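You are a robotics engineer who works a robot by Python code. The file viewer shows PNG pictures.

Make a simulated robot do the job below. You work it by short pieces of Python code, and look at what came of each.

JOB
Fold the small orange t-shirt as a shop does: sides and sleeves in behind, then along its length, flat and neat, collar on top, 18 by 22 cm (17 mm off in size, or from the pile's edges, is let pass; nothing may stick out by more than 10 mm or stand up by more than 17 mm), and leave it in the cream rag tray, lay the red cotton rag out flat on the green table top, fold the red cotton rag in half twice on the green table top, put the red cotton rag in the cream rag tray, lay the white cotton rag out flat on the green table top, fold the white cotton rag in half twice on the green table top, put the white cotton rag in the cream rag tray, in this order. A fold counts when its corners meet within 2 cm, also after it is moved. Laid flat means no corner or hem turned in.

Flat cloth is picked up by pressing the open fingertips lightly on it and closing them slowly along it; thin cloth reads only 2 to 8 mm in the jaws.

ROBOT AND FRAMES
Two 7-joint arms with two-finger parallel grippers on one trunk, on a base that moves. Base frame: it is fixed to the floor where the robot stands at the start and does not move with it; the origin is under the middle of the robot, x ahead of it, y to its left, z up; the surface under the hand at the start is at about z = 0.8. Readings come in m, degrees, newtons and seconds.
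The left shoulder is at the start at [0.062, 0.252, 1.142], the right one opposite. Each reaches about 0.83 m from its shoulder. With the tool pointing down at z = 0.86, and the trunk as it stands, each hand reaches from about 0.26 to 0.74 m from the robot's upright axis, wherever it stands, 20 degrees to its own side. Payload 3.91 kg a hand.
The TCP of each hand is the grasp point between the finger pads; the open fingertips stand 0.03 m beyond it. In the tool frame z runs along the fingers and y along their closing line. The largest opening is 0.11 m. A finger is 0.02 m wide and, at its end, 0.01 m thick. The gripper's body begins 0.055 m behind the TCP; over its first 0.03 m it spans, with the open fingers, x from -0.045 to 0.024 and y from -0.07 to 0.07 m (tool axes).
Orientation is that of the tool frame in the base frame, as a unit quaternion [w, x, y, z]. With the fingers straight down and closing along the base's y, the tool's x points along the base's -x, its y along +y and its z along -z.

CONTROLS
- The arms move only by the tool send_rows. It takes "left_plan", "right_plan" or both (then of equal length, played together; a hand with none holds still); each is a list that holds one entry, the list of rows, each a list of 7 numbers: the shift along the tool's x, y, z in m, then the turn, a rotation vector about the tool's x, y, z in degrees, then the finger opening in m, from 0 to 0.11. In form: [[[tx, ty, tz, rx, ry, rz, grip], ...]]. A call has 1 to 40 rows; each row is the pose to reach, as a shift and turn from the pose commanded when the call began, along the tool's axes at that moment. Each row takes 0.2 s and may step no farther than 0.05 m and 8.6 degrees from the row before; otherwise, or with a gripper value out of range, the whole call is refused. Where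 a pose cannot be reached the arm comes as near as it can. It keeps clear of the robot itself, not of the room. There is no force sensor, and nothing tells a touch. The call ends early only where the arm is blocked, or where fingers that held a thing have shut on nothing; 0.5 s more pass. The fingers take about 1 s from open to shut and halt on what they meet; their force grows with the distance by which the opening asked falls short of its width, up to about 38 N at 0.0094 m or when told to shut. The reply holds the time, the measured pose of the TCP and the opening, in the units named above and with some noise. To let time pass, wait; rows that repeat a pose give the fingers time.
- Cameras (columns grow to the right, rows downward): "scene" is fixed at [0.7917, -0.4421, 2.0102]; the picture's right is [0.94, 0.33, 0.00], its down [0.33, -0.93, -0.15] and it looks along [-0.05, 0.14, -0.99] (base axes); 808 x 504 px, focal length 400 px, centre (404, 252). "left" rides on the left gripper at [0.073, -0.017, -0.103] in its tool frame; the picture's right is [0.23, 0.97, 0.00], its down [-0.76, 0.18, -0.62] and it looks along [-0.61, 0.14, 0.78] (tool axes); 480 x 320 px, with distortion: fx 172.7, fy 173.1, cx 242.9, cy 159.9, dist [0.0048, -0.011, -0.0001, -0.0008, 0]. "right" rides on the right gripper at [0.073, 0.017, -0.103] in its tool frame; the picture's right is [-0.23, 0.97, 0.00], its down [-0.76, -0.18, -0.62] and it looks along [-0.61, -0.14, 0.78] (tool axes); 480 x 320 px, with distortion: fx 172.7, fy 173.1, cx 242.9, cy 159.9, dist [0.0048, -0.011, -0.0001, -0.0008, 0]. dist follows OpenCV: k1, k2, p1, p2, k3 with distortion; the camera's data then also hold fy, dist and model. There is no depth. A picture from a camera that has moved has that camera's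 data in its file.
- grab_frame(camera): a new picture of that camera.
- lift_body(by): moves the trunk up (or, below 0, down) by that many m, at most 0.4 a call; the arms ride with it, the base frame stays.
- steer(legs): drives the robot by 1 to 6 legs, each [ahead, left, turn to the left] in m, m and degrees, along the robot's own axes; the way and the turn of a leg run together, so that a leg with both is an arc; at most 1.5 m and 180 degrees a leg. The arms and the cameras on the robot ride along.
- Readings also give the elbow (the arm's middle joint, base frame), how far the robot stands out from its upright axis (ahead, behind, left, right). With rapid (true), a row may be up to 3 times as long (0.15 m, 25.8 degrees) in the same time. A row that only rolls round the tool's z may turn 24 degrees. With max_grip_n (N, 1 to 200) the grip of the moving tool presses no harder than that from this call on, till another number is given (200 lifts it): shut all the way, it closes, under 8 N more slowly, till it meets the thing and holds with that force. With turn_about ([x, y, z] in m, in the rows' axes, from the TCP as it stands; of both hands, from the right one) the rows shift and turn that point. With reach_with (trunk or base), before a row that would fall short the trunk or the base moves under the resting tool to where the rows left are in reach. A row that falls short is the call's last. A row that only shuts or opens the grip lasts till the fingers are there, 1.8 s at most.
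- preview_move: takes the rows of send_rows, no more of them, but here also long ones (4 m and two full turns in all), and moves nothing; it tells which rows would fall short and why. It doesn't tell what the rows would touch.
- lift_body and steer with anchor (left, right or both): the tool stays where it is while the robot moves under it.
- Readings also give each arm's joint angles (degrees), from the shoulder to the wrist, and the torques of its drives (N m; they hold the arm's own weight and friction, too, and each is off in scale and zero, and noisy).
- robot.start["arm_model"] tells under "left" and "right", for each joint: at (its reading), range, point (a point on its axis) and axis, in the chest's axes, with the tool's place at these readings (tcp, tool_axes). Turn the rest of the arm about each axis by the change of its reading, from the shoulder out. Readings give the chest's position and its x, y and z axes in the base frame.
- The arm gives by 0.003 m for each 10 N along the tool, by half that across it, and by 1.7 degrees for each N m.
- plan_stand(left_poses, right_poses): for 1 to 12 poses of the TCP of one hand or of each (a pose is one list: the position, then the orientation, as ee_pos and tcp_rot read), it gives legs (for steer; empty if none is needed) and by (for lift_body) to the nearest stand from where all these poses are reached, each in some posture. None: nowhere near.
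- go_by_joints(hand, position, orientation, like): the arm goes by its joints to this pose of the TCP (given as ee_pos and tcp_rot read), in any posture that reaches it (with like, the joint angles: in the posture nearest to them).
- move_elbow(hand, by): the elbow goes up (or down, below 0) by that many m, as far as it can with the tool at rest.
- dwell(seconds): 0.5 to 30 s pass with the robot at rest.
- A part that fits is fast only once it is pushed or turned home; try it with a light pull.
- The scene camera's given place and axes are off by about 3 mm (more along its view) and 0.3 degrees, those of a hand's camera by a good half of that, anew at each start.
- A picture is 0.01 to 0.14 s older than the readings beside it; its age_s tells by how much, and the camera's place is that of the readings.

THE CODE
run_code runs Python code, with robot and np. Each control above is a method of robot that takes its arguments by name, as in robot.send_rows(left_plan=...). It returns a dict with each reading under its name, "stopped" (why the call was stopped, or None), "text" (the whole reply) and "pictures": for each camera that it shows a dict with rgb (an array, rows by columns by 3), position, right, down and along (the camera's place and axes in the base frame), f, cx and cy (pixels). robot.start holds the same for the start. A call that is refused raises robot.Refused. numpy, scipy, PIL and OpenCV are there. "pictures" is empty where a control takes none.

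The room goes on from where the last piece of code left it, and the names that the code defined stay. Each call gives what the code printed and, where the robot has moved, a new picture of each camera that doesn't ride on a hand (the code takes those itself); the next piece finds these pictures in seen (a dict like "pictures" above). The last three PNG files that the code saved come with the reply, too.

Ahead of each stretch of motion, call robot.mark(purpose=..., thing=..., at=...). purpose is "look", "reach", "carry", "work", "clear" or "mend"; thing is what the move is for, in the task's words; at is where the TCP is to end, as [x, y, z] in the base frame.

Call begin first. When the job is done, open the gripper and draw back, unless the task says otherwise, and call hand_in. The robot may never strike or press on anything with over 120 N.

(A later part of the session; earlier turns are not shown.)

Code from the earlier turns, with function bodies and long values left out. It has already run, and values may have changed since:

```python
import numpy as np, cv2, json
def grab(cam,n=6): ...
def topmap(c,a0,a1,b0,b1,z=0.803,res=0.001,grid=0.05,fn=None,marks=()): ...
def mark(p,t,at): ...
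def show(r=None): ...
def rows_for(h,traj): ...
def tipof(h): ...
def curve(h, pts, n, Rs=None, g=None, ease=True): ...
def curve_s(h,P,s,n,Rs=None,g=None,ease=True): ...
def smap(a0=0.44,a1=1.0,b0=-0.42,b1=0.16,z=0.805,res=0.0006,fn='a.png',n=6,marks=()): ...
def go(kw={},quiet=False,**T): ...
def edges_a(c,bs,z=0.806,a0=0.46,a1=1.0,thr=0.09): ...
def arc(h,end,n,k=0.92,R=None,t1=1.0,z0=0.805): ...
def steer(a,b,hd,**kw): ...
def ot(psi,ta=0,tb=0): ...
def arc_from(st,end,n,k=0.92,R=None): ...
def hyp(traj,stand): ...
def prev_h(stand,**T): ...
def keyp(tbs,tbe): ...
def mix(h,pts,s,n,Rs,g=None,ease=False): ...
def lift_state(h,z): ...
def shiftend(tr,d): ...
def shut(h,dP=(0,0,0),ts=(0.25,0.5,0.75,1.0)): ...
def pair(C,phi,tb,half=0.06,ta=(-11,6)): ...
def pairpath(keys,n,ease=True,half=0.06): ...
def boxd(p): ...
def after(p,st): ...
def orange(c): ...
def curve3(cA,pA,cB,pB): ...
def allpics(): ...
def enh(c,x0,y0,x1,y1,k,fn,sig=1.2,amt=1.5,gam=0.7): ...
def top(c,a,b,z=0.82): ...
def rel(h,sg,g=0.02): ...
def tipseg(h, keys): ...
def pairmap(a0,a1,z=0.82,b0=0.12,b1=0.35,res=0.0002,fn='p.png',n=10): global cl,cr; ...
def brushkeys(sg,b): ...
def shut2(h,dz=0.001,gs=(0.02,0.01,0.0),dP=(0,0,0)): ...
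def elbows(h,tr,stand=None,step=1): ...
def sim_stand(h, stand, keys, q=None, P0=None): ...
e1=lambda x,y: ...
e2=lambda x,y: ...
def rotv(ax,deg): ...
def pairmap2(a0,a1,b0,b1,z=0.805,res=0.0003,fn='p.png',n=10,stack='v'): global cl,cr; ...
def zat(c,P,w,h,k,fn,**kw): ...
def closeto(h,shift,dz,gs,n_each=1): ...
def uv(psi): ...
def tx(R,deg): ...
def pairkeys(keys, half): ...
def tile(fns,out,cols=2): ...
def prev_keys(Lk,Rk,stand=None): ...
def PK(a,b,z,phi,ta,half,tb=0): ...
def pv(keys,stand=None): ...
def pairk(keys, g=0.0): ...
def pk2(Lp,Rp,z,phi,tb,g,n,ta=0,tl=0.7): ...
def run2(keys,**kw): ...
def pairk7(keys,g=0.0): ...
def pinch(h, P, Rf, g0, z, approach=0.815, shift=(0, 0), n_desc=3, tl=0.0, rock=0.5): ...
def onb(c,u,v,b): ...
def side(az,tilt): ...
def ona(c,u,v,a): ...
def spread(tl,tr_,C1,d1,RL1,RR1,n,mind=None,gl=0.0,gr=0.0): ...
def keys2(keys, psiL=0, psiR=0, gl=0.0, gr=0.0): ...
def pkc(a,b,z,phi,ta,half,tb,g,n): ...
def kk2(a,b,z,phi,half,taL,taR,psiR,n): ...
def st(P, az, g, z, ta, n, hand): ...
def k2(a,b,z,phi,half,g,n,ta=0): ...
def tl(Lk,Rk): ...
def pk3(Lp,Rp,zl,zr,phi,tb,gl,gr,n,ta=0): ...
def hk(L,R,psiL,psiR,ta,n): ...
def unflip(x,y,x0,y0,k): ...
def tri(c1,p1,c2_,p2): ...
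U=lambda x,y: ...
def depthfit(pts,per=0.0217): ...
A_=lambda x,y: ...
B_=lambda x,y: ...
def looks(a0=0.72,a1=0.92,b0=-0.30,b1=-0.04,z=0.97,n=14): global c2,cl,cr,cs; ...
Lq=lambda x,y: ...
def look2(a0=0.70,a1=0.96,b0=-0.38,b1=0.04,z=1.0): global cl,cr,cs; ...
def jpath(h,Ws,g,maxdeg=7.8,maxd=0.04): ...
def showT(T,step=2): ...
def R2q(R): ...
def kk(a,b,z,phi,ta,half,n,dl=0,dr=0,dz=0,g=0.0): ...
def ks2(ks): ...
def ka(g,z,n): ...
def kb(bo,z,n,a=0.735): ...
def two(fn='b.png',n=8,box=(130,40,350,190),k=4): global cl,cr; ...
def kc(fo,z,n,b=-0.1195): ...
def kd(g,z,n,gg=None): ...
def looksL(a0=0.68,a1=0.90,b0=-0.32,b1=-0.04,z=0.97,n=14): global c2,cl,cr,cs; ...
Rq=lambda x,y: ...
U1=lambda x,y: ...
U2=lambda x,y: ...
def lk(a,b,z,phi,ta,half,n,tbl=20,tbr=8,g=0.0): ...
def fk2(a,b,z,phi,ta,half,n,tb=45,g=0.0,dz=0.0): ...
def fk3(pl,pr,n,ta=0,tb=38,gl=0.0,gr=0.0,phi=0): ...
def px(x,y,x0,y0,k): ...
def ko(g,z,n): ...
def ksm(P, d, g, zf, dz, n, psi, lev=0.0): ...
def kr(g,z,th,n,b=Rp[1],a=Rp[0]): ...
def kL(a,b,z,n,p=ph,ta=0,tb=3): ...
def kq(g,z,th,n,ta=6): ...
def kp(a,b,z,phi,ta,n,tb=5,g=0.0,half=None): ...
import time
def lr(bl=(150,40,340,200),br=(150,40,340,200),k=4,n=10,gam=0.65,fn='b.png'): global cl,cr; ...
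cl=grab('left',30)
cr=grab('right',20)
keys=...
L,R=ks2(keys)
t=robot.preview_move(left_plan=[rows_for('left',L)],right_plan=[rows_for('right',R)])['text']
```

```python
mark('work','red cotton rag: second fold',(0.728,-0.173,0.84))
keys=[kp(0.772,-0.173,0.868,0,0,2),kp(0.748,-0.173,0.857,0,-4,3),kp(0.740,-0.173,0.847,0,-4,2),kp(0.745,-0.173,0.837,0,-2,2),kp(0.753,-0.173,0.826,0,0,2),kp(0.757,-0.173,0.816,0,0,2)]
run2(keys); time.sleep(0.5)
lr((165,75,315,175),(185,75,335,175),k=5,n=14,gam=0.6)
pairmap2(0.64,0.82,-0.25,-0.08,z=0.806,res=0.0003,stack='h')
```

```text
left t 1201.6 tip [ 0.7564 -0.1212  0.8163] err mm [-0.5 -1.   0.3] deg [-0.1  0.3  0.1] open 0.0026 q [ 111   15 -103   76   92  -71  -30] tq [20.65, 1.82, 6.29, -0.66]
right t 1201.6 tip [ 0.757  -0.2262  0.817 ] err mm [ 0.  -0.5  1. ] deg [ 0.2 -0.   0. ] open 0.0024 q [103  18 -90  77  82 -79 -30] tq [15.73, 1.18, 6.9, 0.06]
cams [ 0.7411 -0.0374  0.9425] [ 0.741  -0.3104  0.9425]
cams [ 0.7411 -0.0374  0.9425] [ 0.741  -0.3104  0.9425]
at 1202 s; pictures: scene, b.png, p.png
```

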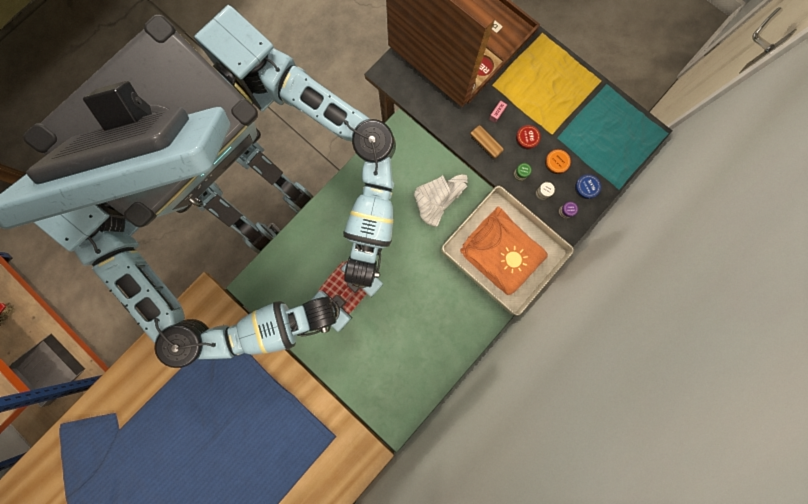

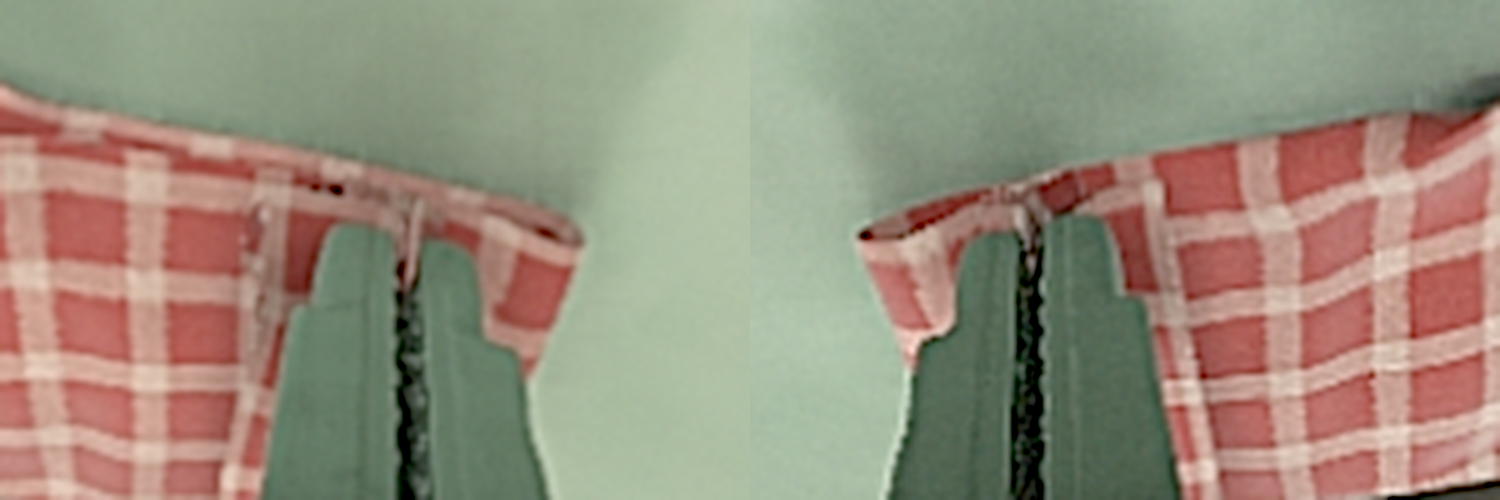

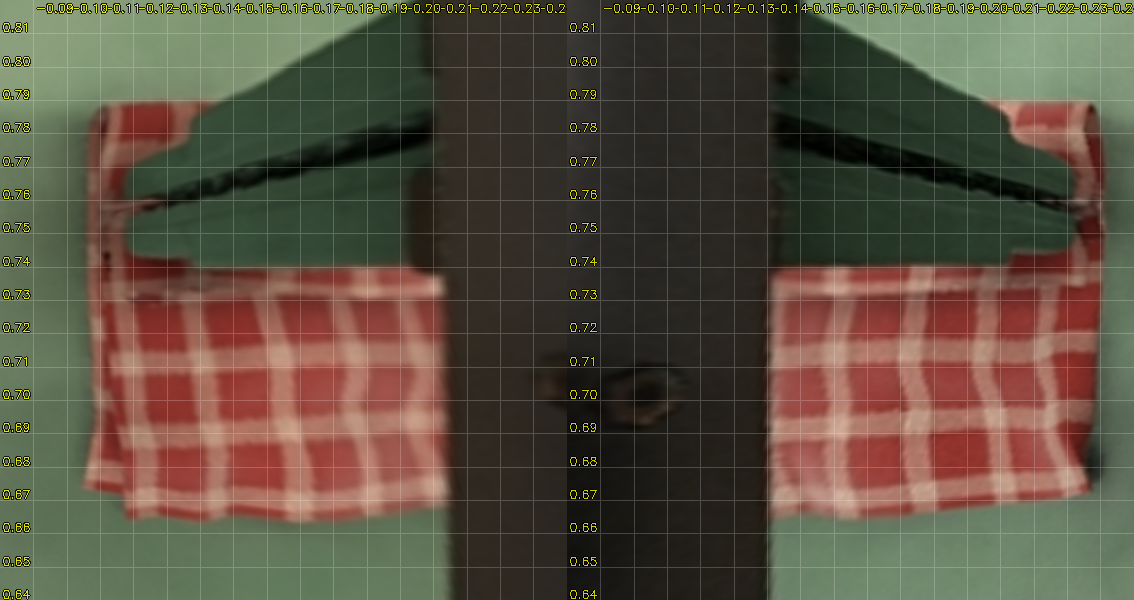

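```python
cl=grab('left',40)
enh(cl,205,98,265,158,17,'a.png',sig=0.9,amt=1.8,gam=0.8)
cs=grab('scene',14); topmap(cs,0.65,0.81,-0.26,-0.07,z=0.81,res=0.00025,grid=0.02,fn='c.png')
```

```text
at 1202 s; pictures: a.png, c.png
```

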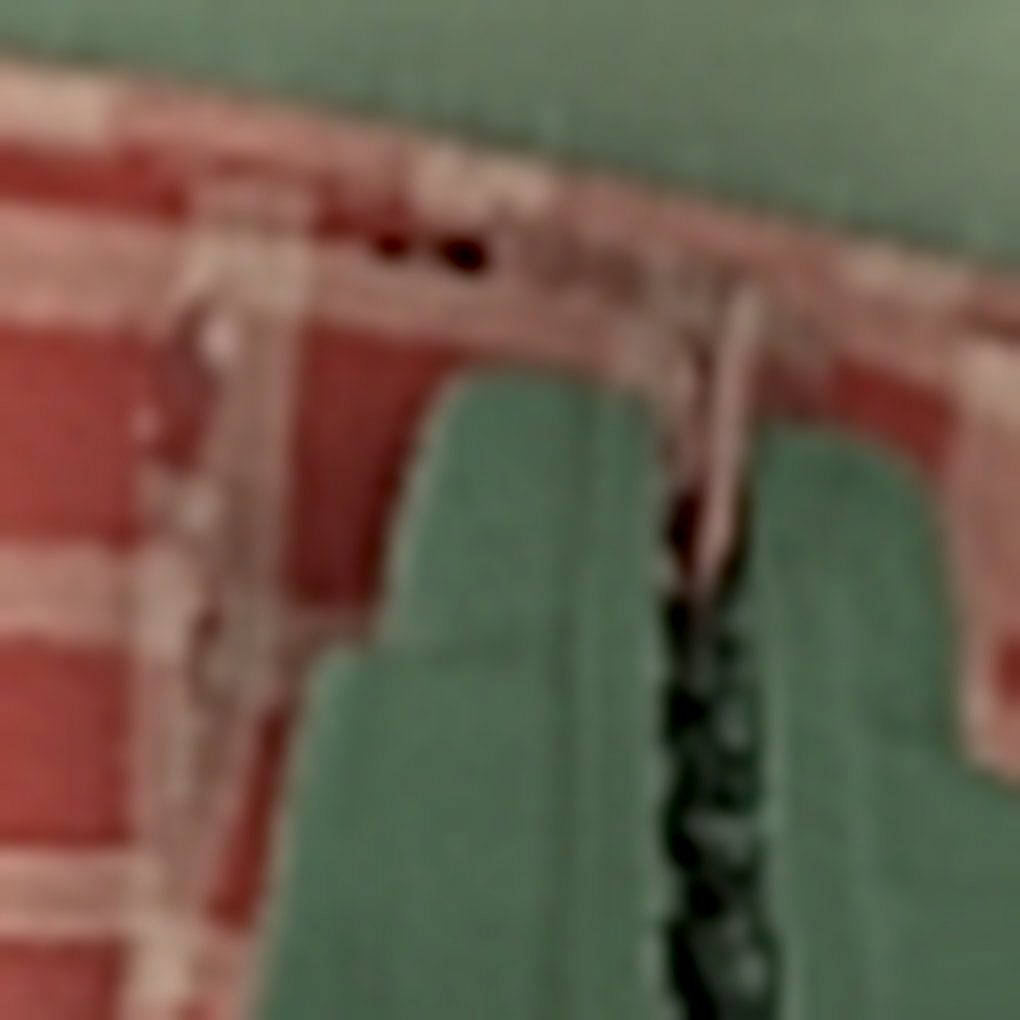

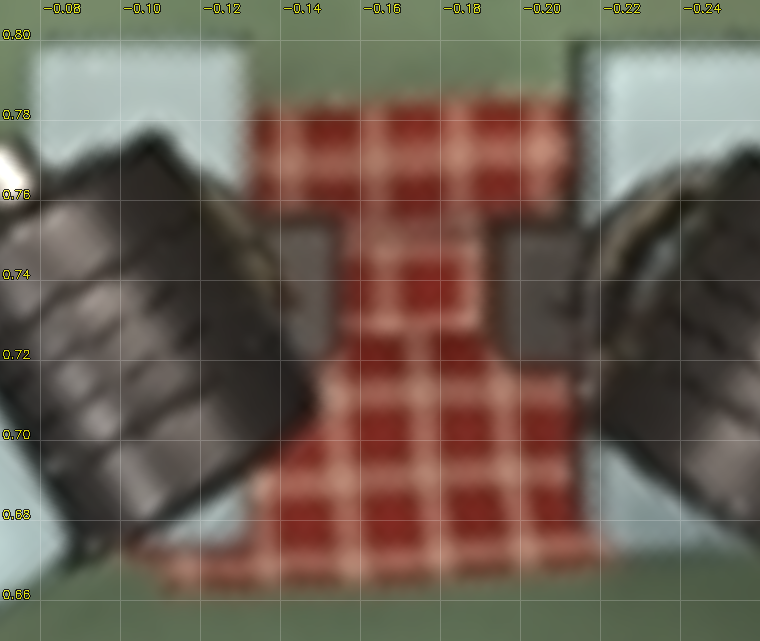

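```python
keys=[kp(0.742,-0.173,0.815,0,-4,3),kp(0.725,-0.173,0.814,0,-6,3)]
run2(keys); time.sleep(0.4)
cl=grab('left',30); enh(cl,195,93,265,158,15,'a.png',sig=0.9,amt=1.8,gam=0.8)
pairmap2(0.64,0.82,-0.25,-0.08,z=0.806,res=0.0003,stack='h')
```

```text
left t 1203.3 tip [ 0.7251 -0.1206  0.8142] err mm [ 0.2 -0.4  0.2] deg [0.  0.3 0. ] open 0.0026 q [ 111   16 -103   78   97  -74  -30] tq [20.31, 1.85, 6.21, -0.33]
right t 1203.3 tip [ 0.725  -0.2256  0.8143] err mm [-0.1  0.1  0.3] deg [ 0.3 -0.1 -0.1] open 0.0024 q [102  19 -89  80  85 -82 -29] tq [15.71, 1.07, 6.73, 0.3]
cams [ 0.7231 -0.037   0.9415] [ 0.7218 -0.31    0.9409]
at 1203 s; pictures: scene, a.png, p.png
```

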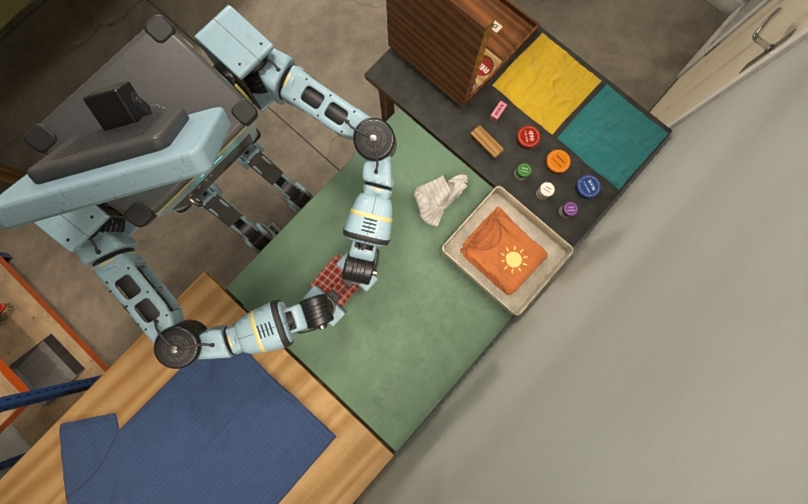

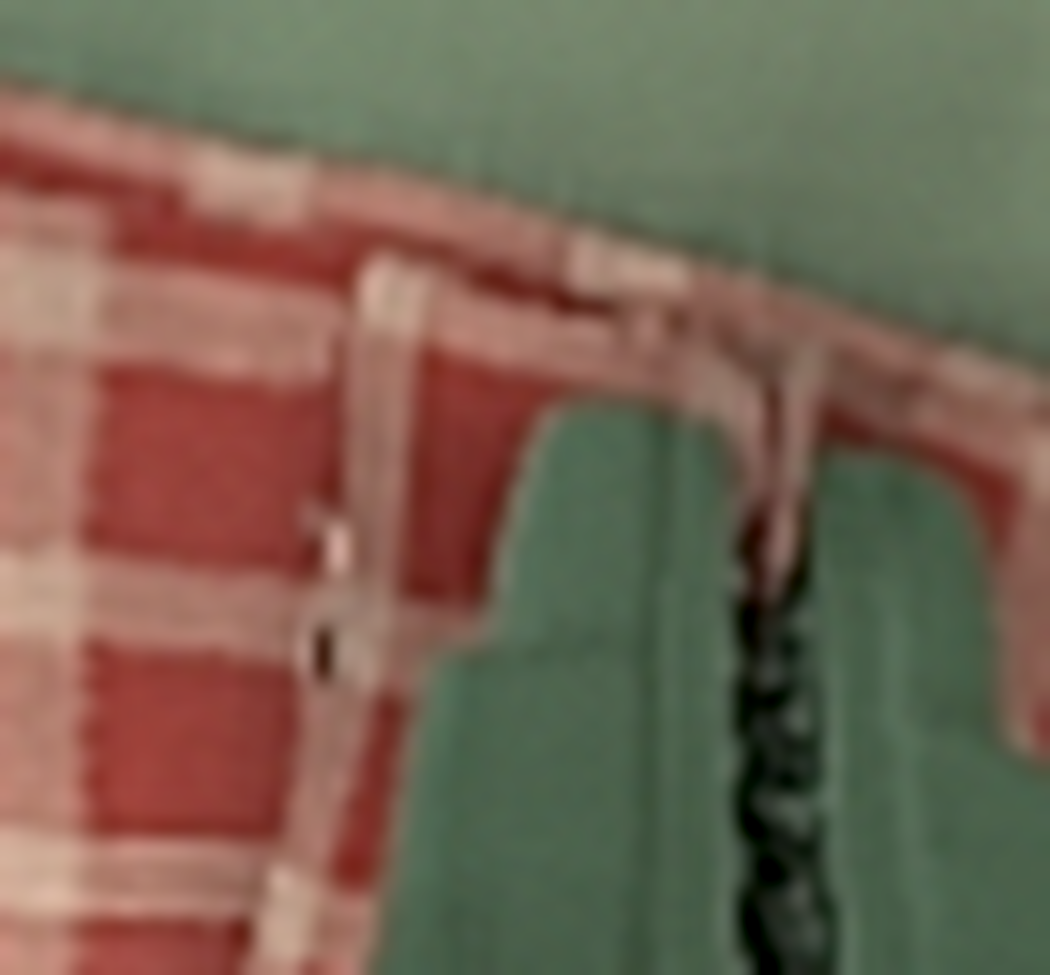

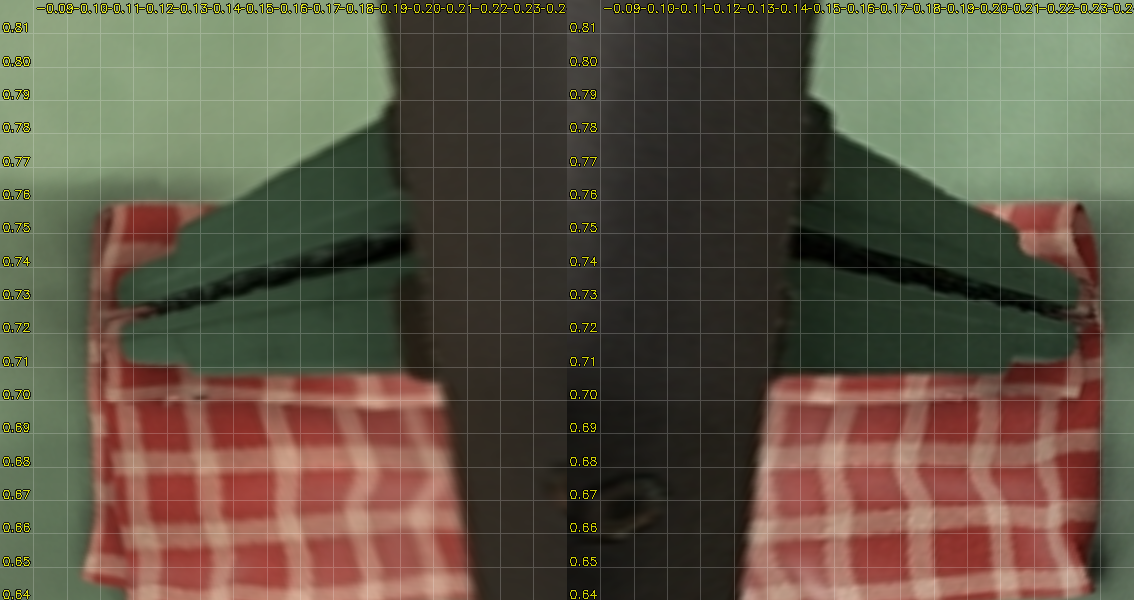

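```python
keys=[kp(0.724,-0.173,0.845,0,-4,3),kp(0.718,-0.173,0.872,0,-2,3),kp(0.690,-0.173,0.872,0,-2,3),kp(0.662,-0.173,0.858,0,-6,4)]
run2(keys); time.sleep(0.6)
lr((195,75,305,165),(195,75,305,190),k=7,n=16,gam=0.6)
pairmap2(0.60,0.78,-0.25,-0.08,z=0.804,res=0.0003,stack='h')
```

```text
left t 1206.2 tip [ 0.6622 -0.1209  0.8577] err mm [ 0.2 -0.5 -0.3] deg [-0.3  0.1  0.2] open 0.0026 q [ 116   22 -102   97   96  -75  -16] tq [18.88, 1.99, 7.18, 0.41]
right t 1206.2 tip [ 0.6614 -0.2263  0.8586] err mm [-0.6 -0.4  0.6] deg [-0.2  0.  -0.1] open 0.0024 q [106  24 -89  99  87 -85 -16] tq [14.11, 0.52, 7.26, 0.18]
cams [ 0.6595 -0.0369  0.9849] [ 0.6586 -0.3094  0.9858]
cams [ 0.6595 -0.0369  0.9849] [ 0.6586 -0.3094  0.9858]
at 1206 s; pictures: scene, b.png, p.png
```

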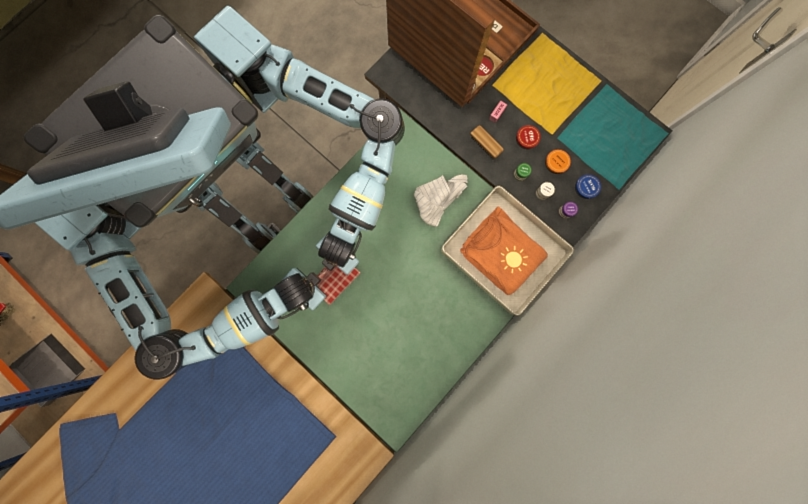

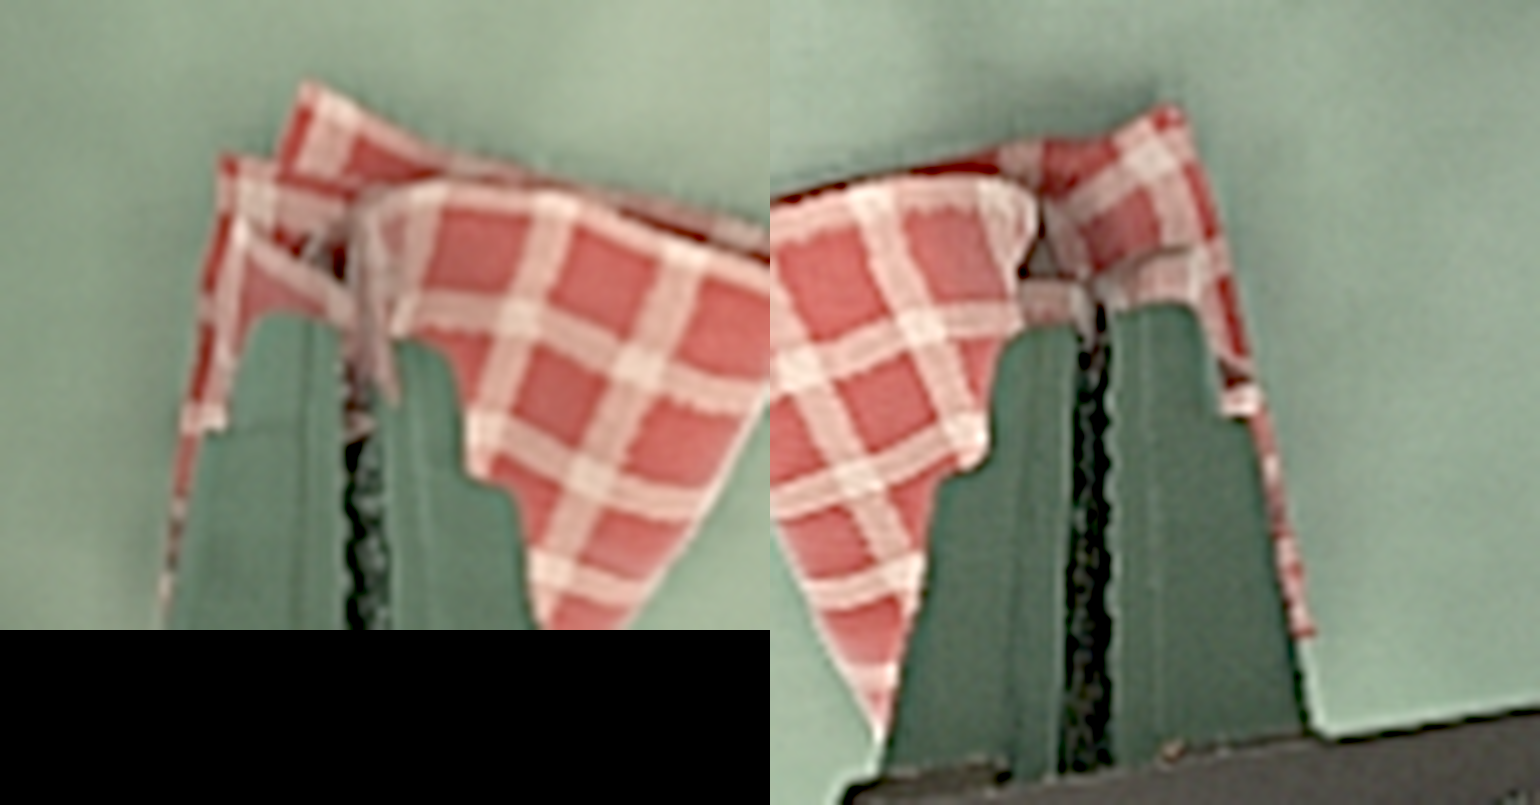

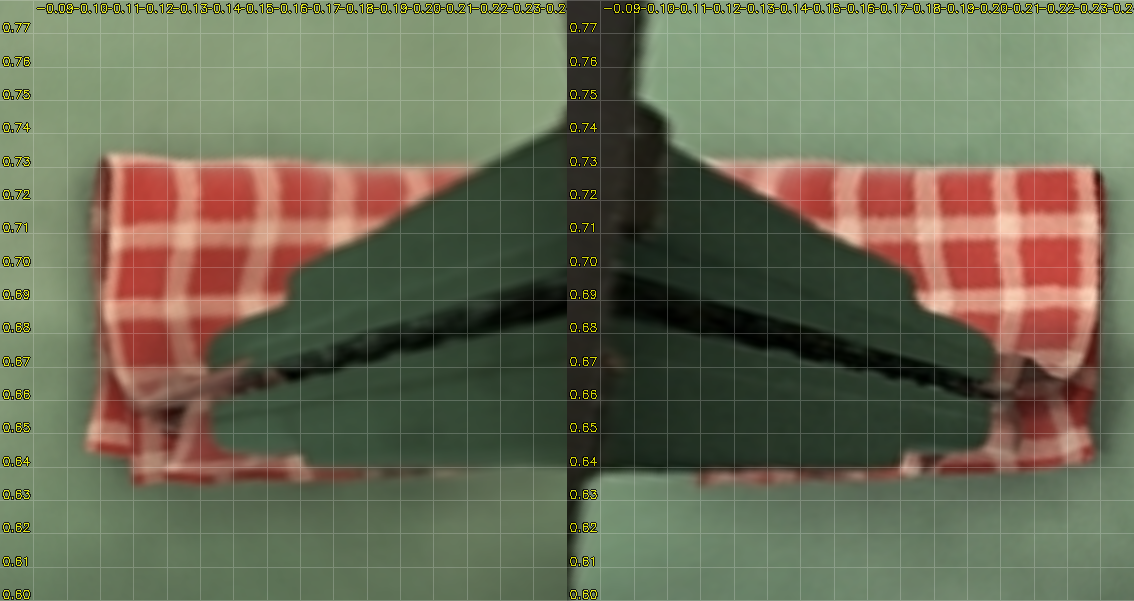

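```python
def hk(h,a,b,z,ta,n,g=0.0,phi=0,tb=5):
    l,r=PK(a,b,z,phi,ta,0.0,tb)
    return (l[0],tx(l[1],0.7),g,n) if h=='left' else (r[0],r[1],g,n)
def hh(L,R,n): return (hk('left',*L[:4],n,*L[4:]),hk('right',*R[:4],n,*R[4:]))
keys=[kp(0.690,-0.173,0.895,0,0,3),kp(0.742,-0.173,0.900,0,4,4),kp(0.775,-0.173,0.872,0,4,4),kp(0.745,-0.173,0.866,0,-6,3),
      hh((0.708,-0.121,0.856,-26),(0.720,-0.2258,0.852,-10),4)]
L,R=ks2(keys)
t=robot.preview_move(left_plan=[rows_for('left',L)],right_plan=[rows_for('right',R)])['text']; print(t[:300])
if 'every row' in t:
    run2(keys); time.sleep(0.6)
    lr((165,65,305,165),(195,65,335,190),k=5,n=16,gam=0.6)
    pairmap2(0.61,0.79,-0.25,-0.08,z=0.804,res=0.0003,stack='h')
```

```text
every row is in reach
left t 1210.4 tip [ 0.7078 -0.1218  0.8565] err mm [-0.3 -0.6  0.5] deg [-0.3 -0.2  0.2] open 0.0026 q [109  11 -97  61 112 -93 -39] tq [21.17, 0.75, 5.85, 0.08]
right t 1210.4 tip [ 0.7192 -0.226   0.8527] err mm [-0.8 -0.1  0.7] deg [-0.1 -0.  -0.1] open 0.0024 q [105  18 -87  79  91 -88 -29] tq [16.03, 0.93, 6.87, -0.38]
cams [ 0.7487 -0.0383  0.9763] [ 0.7251 -0.3101  0.9797]
cams [ 0.7487 -0.0383  0.9763] [ 0.7251 -0.3101  0.9797]
at 1211 s; pictures: scene, b.png, p.png
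```

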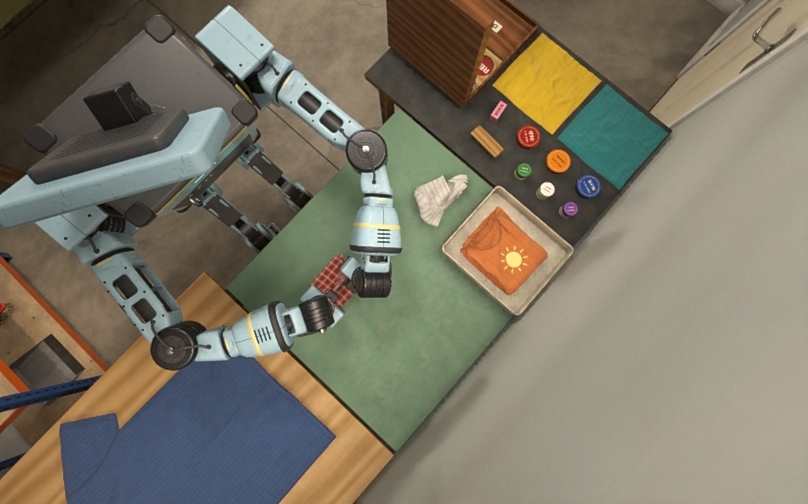

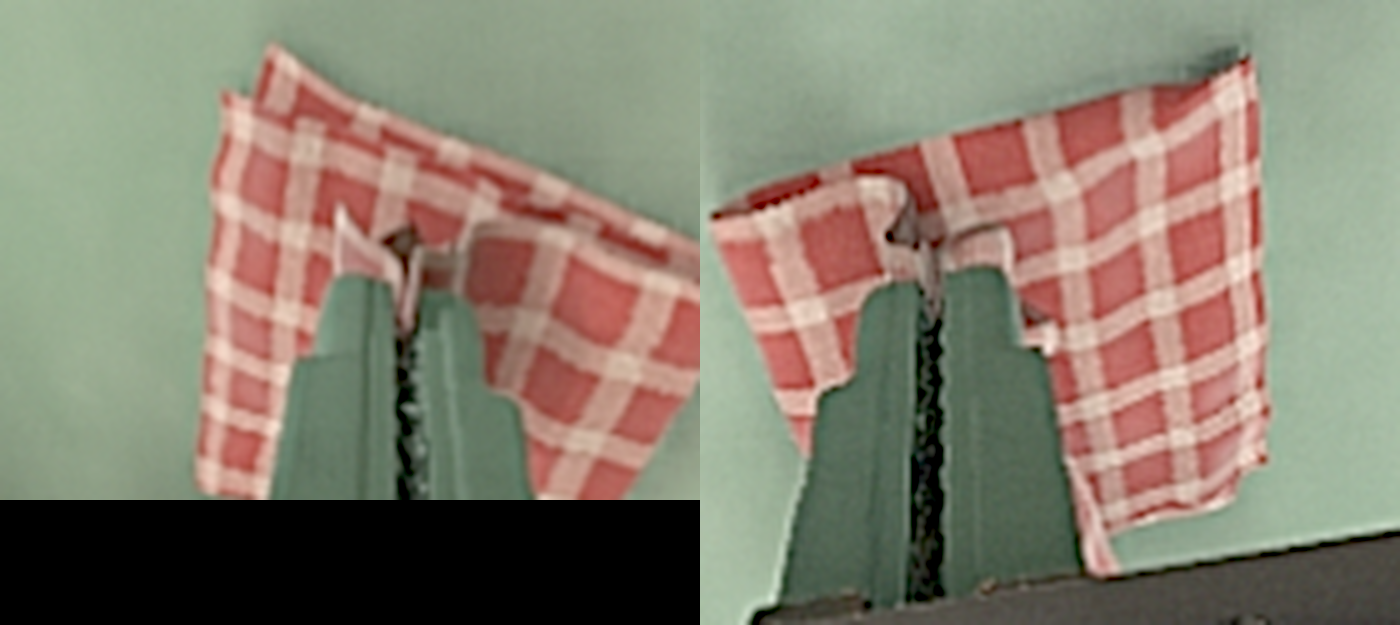

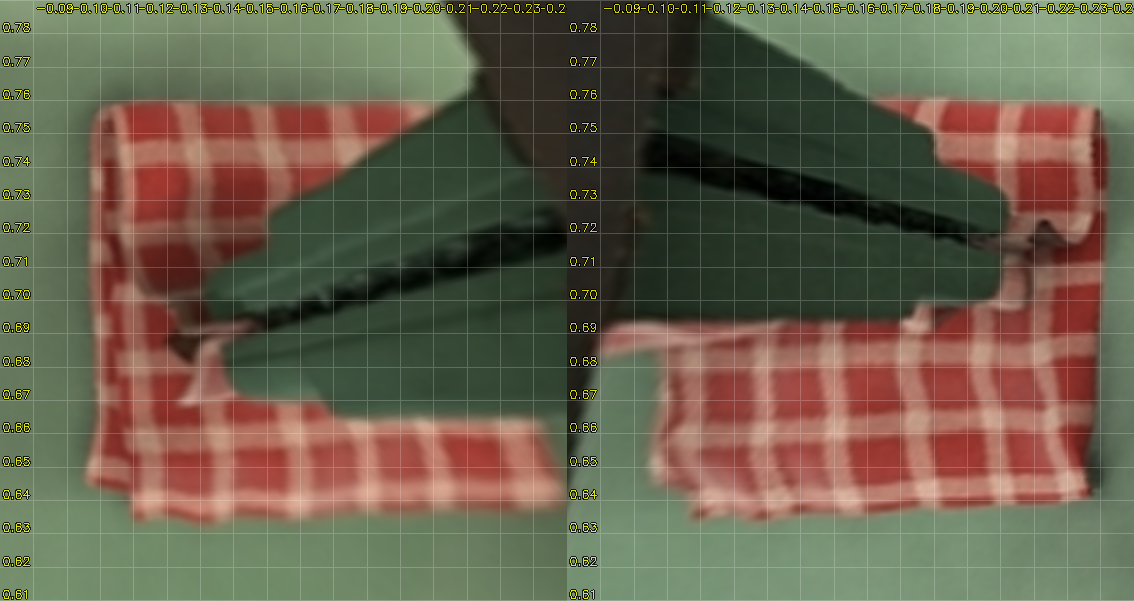

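```python
def lb(al,ar,br=-0.2258,d=0.1056): return br+np.sqrt(d*d-(al-ar)**2)
seq=[((0.702,0.850,-32),(0.714,0.846,-8),2),((0.705,0.843,-33),(0.710,0.838,-6),2),((0.718,0.839,-33),(0.705,0.829,-4),3),((0.729,0.835,-32),(0.700,0.820,-2),3),((0.738,0.828,-26),(0.697,0.813,0),3),((0.742,0.819,-16),(0.696,0.807,0),3)]
keys=[hh((l[0],lb(l[0],r[0]),l[1],l[2]),(r[0],-0.2258,r[1],r[2]),n) for l,r,n in seq]
L,R=ks2(keys)
t=robot.preview_move(left_plan=[rows_for('left',L)],right_plan=[rows_for('right',R)])['text']; print(t[:300])
if 'every row' in t:
    run2(keys); time.sleep(0.5)
    lr((150,55,300,175),(190,55,340,190),k=5,n=20,gam=0.7)
    pairmap2(0.61,0.79,-0.25,-0.08,z=0.806,res=0.0003,stack='h')
```

```text
every row is in reach
left t 1214.2 tip [ 0.7401 -0.1325  0.8184] err mm [-1.8 -1.6 -0.6] deg [-0.4  0.3 -0.3] open 0.0029 q [ 109    8 -101   58  107  -83  -42] tq [23.22, 3.75, 5.68, -1.91]
right t 1214.2 tip [ 0.6973 -0.2245  0.8099] err mm [1.2 1.  2.9] deg [ 0.6 -0.1 -0.1] open 0.0026 q [102  23 -92  93  78 -78 -19] tq [12.66, 2.16, 5.11, 1.08]
cams [ 0.7607 -0.0483  0.9436] [ 0.6808 -0.3092  0.9352]
cams [ 0.7607 -0.0483  0.9436] [ 0.6808 -0.3092  0.9352]
at 1214 s; pictures: scene, b.png, p.png
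```

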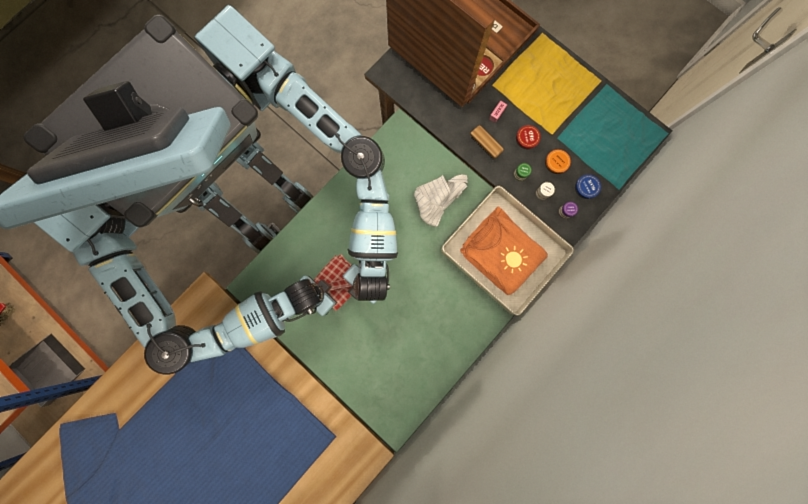

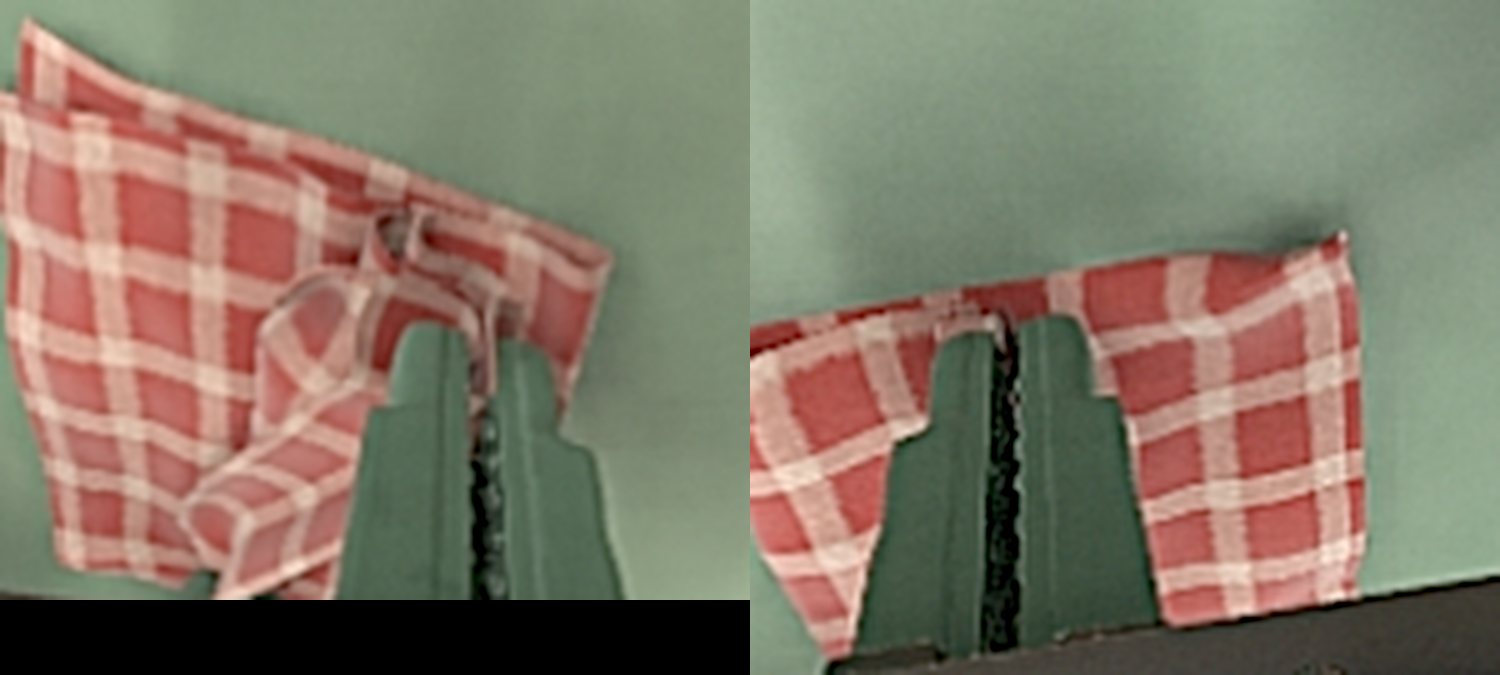

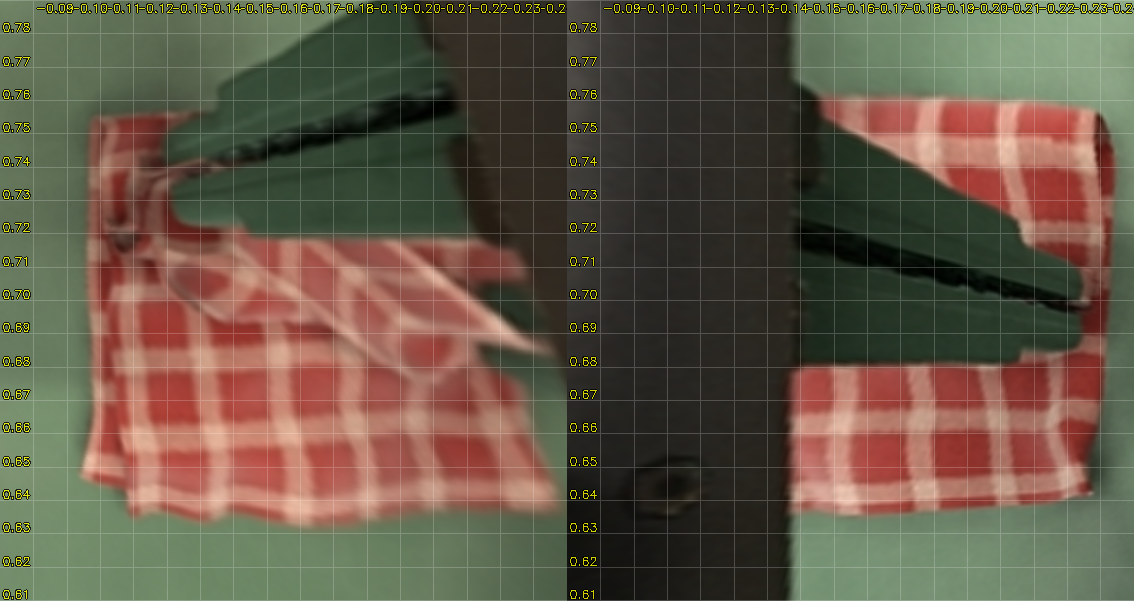

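```python
cl=grab('left',30); enh(cl,180,85,270,180,10,'a.png',sig=0.9,amt=1.8,gam=0.9)
cs=grab('scene',14); topmap(cs,0.62,0.78,-0.26,-0.07,z=0.81,res=0.00025,grid=0.02,fn='c.png')
```

```text
at 1214 s; pictures: a.png, c.png
```

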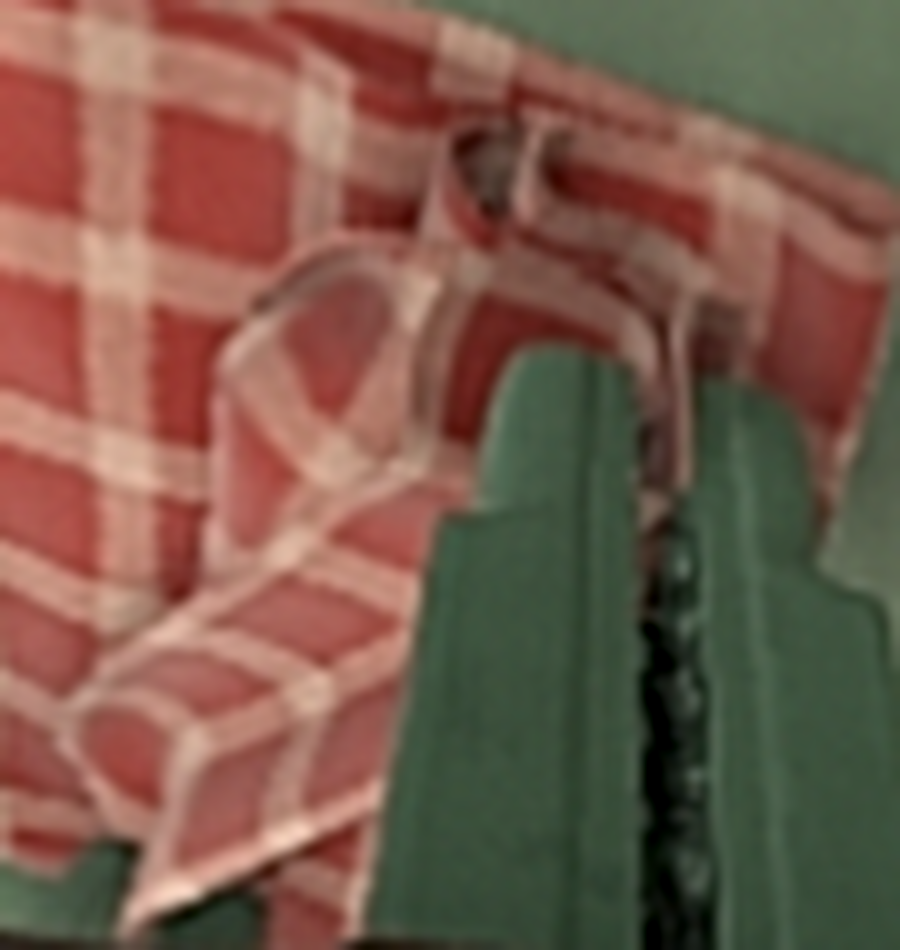

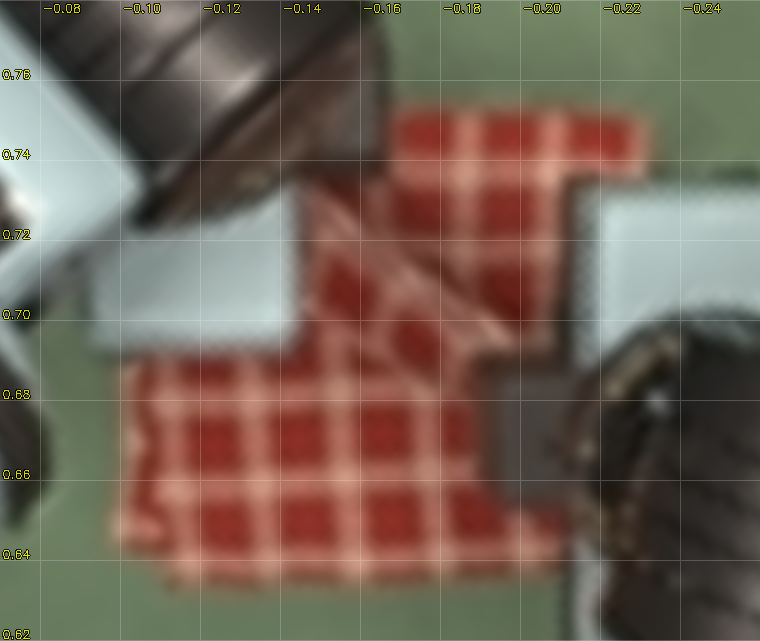

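```python
keys=[hk('left',a,lb(a,0.697,d=0.1045),z,ta,n) for a,z,ta,n in [(0.728,0.818,-18,2),(0.712,0.818,-18,3),(0.696,0.818,-16,3)]]
go(left=tipseg('left',keys)); time.sleep(0.4)
cl=grab('left',30); enh(cl,180,75,290,180,9,'a.png',sig=0.9,amt=1.8,gam=0.9)
pairmap2(0.61,0.79,-0.25,-0.08,z=0.806,res=0.0003,stack='h'); show()
```

```text
left t 1216.0 tip [ 0.6959 -0.1215  0.8178] err mm [-0.  -0.2 -0.2] deg [ 0.   0.1 -0.1] open 0.0026 q [ 110   15 -102   75  105  -80  -32] tq [21.24, 1.18, 7.12, -0.02]
cams [ 0.7161 -0.0381  0.9434] [ 0.6803 -0.3099  0.9353]
t 1216.0 stopped None base [ 0.2   -0.167  0.1  ] chest [ 0.243 -0.169  1.156]
  left [ 0.7045 -0.1189  0.8464] z [-0.29 -0.09 -0.95] x [-0.02  1.   -0.08] open 0.0026 q [109.5, 15.3, -101.5, 75.0, 104.8, -80.1, -32.3] elb [0.59 0.14 1.1 ]
  right [ 0.6962 -0.2286  0.8395] z [-0.    0.09 -1.  ] x [ 0.   -1.   -0.09] open 0.0024 q [101.9, 23.1, -91.7, 93.2, 78.6, -78.7, -19.4] elb [ 0.57 -0.52  1.07]
at 1216 s; pictures: scene, a.png, p.png
```

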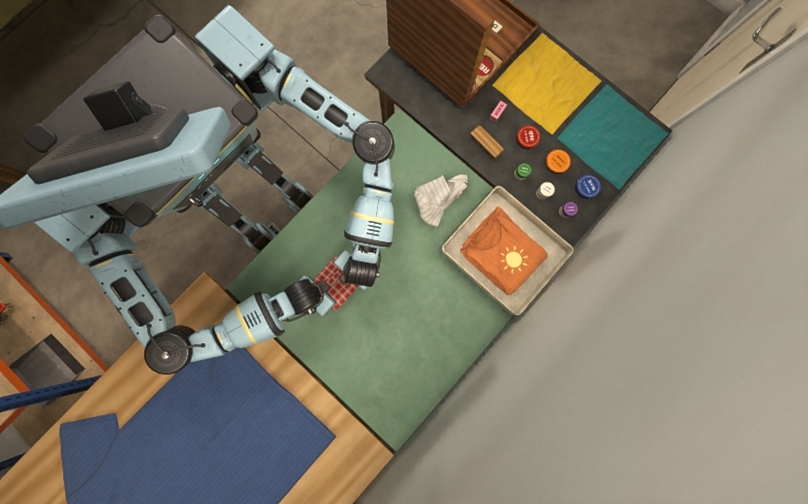

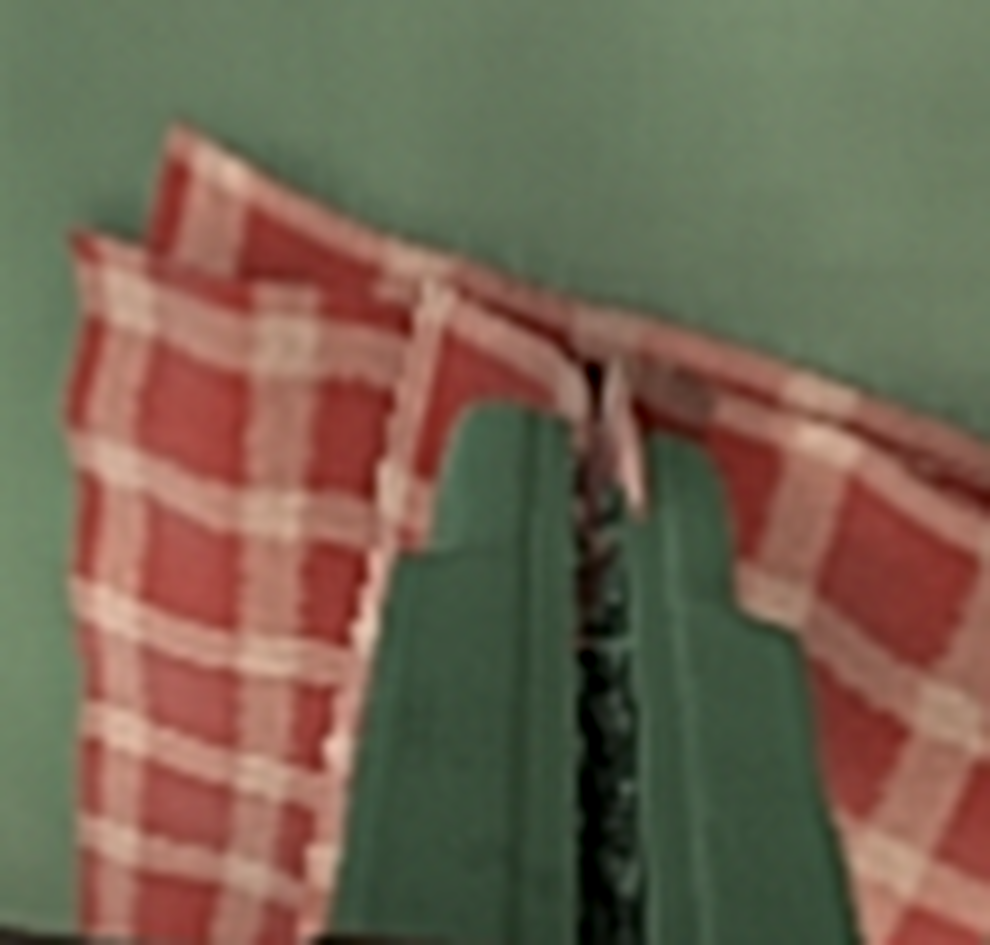

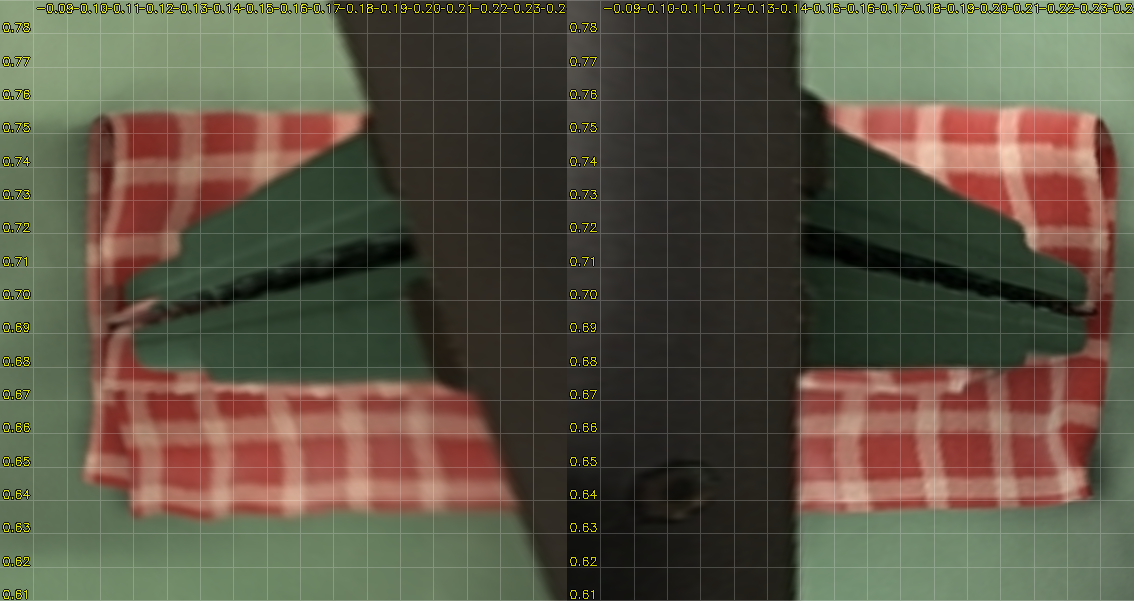

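```python
mark('mend','red cotton rag: turned-under stubs',(0.735,-0.173,0.84))
keys=[hh((0.696,-0.1208,0.835,-18),(0.696,-0.2258,0.832,-8),2),kp(0.692,-0.173,0.858,0,-26,4)]
run2(keys); time.sleep(0.6)
lr((195,75,305,165),(195,75,305,190),k=7,n=16,gam=0.6)
```

```text
left t 1217.7 tip [ 0.692  -0.1211  0.8582] err mm [-0.1 -1.   0.2] deg [ 0.1 -0.2  0.1] open 0.0026 q [111  13 -99  67 114 -90 -36] tq [21.98, 2.05, 6.36, 0.15]
right t 1217.7 tip [ 0.6916 -0.2261  0.8586] err mm [-0.3 -0.4  0.5] deg [ 0.2  0.2 -0. ] open 0.0024 q [103  15 -85  69 102 -98 -34] tq [16.05, 0.61, 6.46, 0.19]
cams [ 0.7325 -0.0373  0.9789] [ 0.733  -0.3103  0.9784]
at 1218 s; pictures: scene, b.png
```

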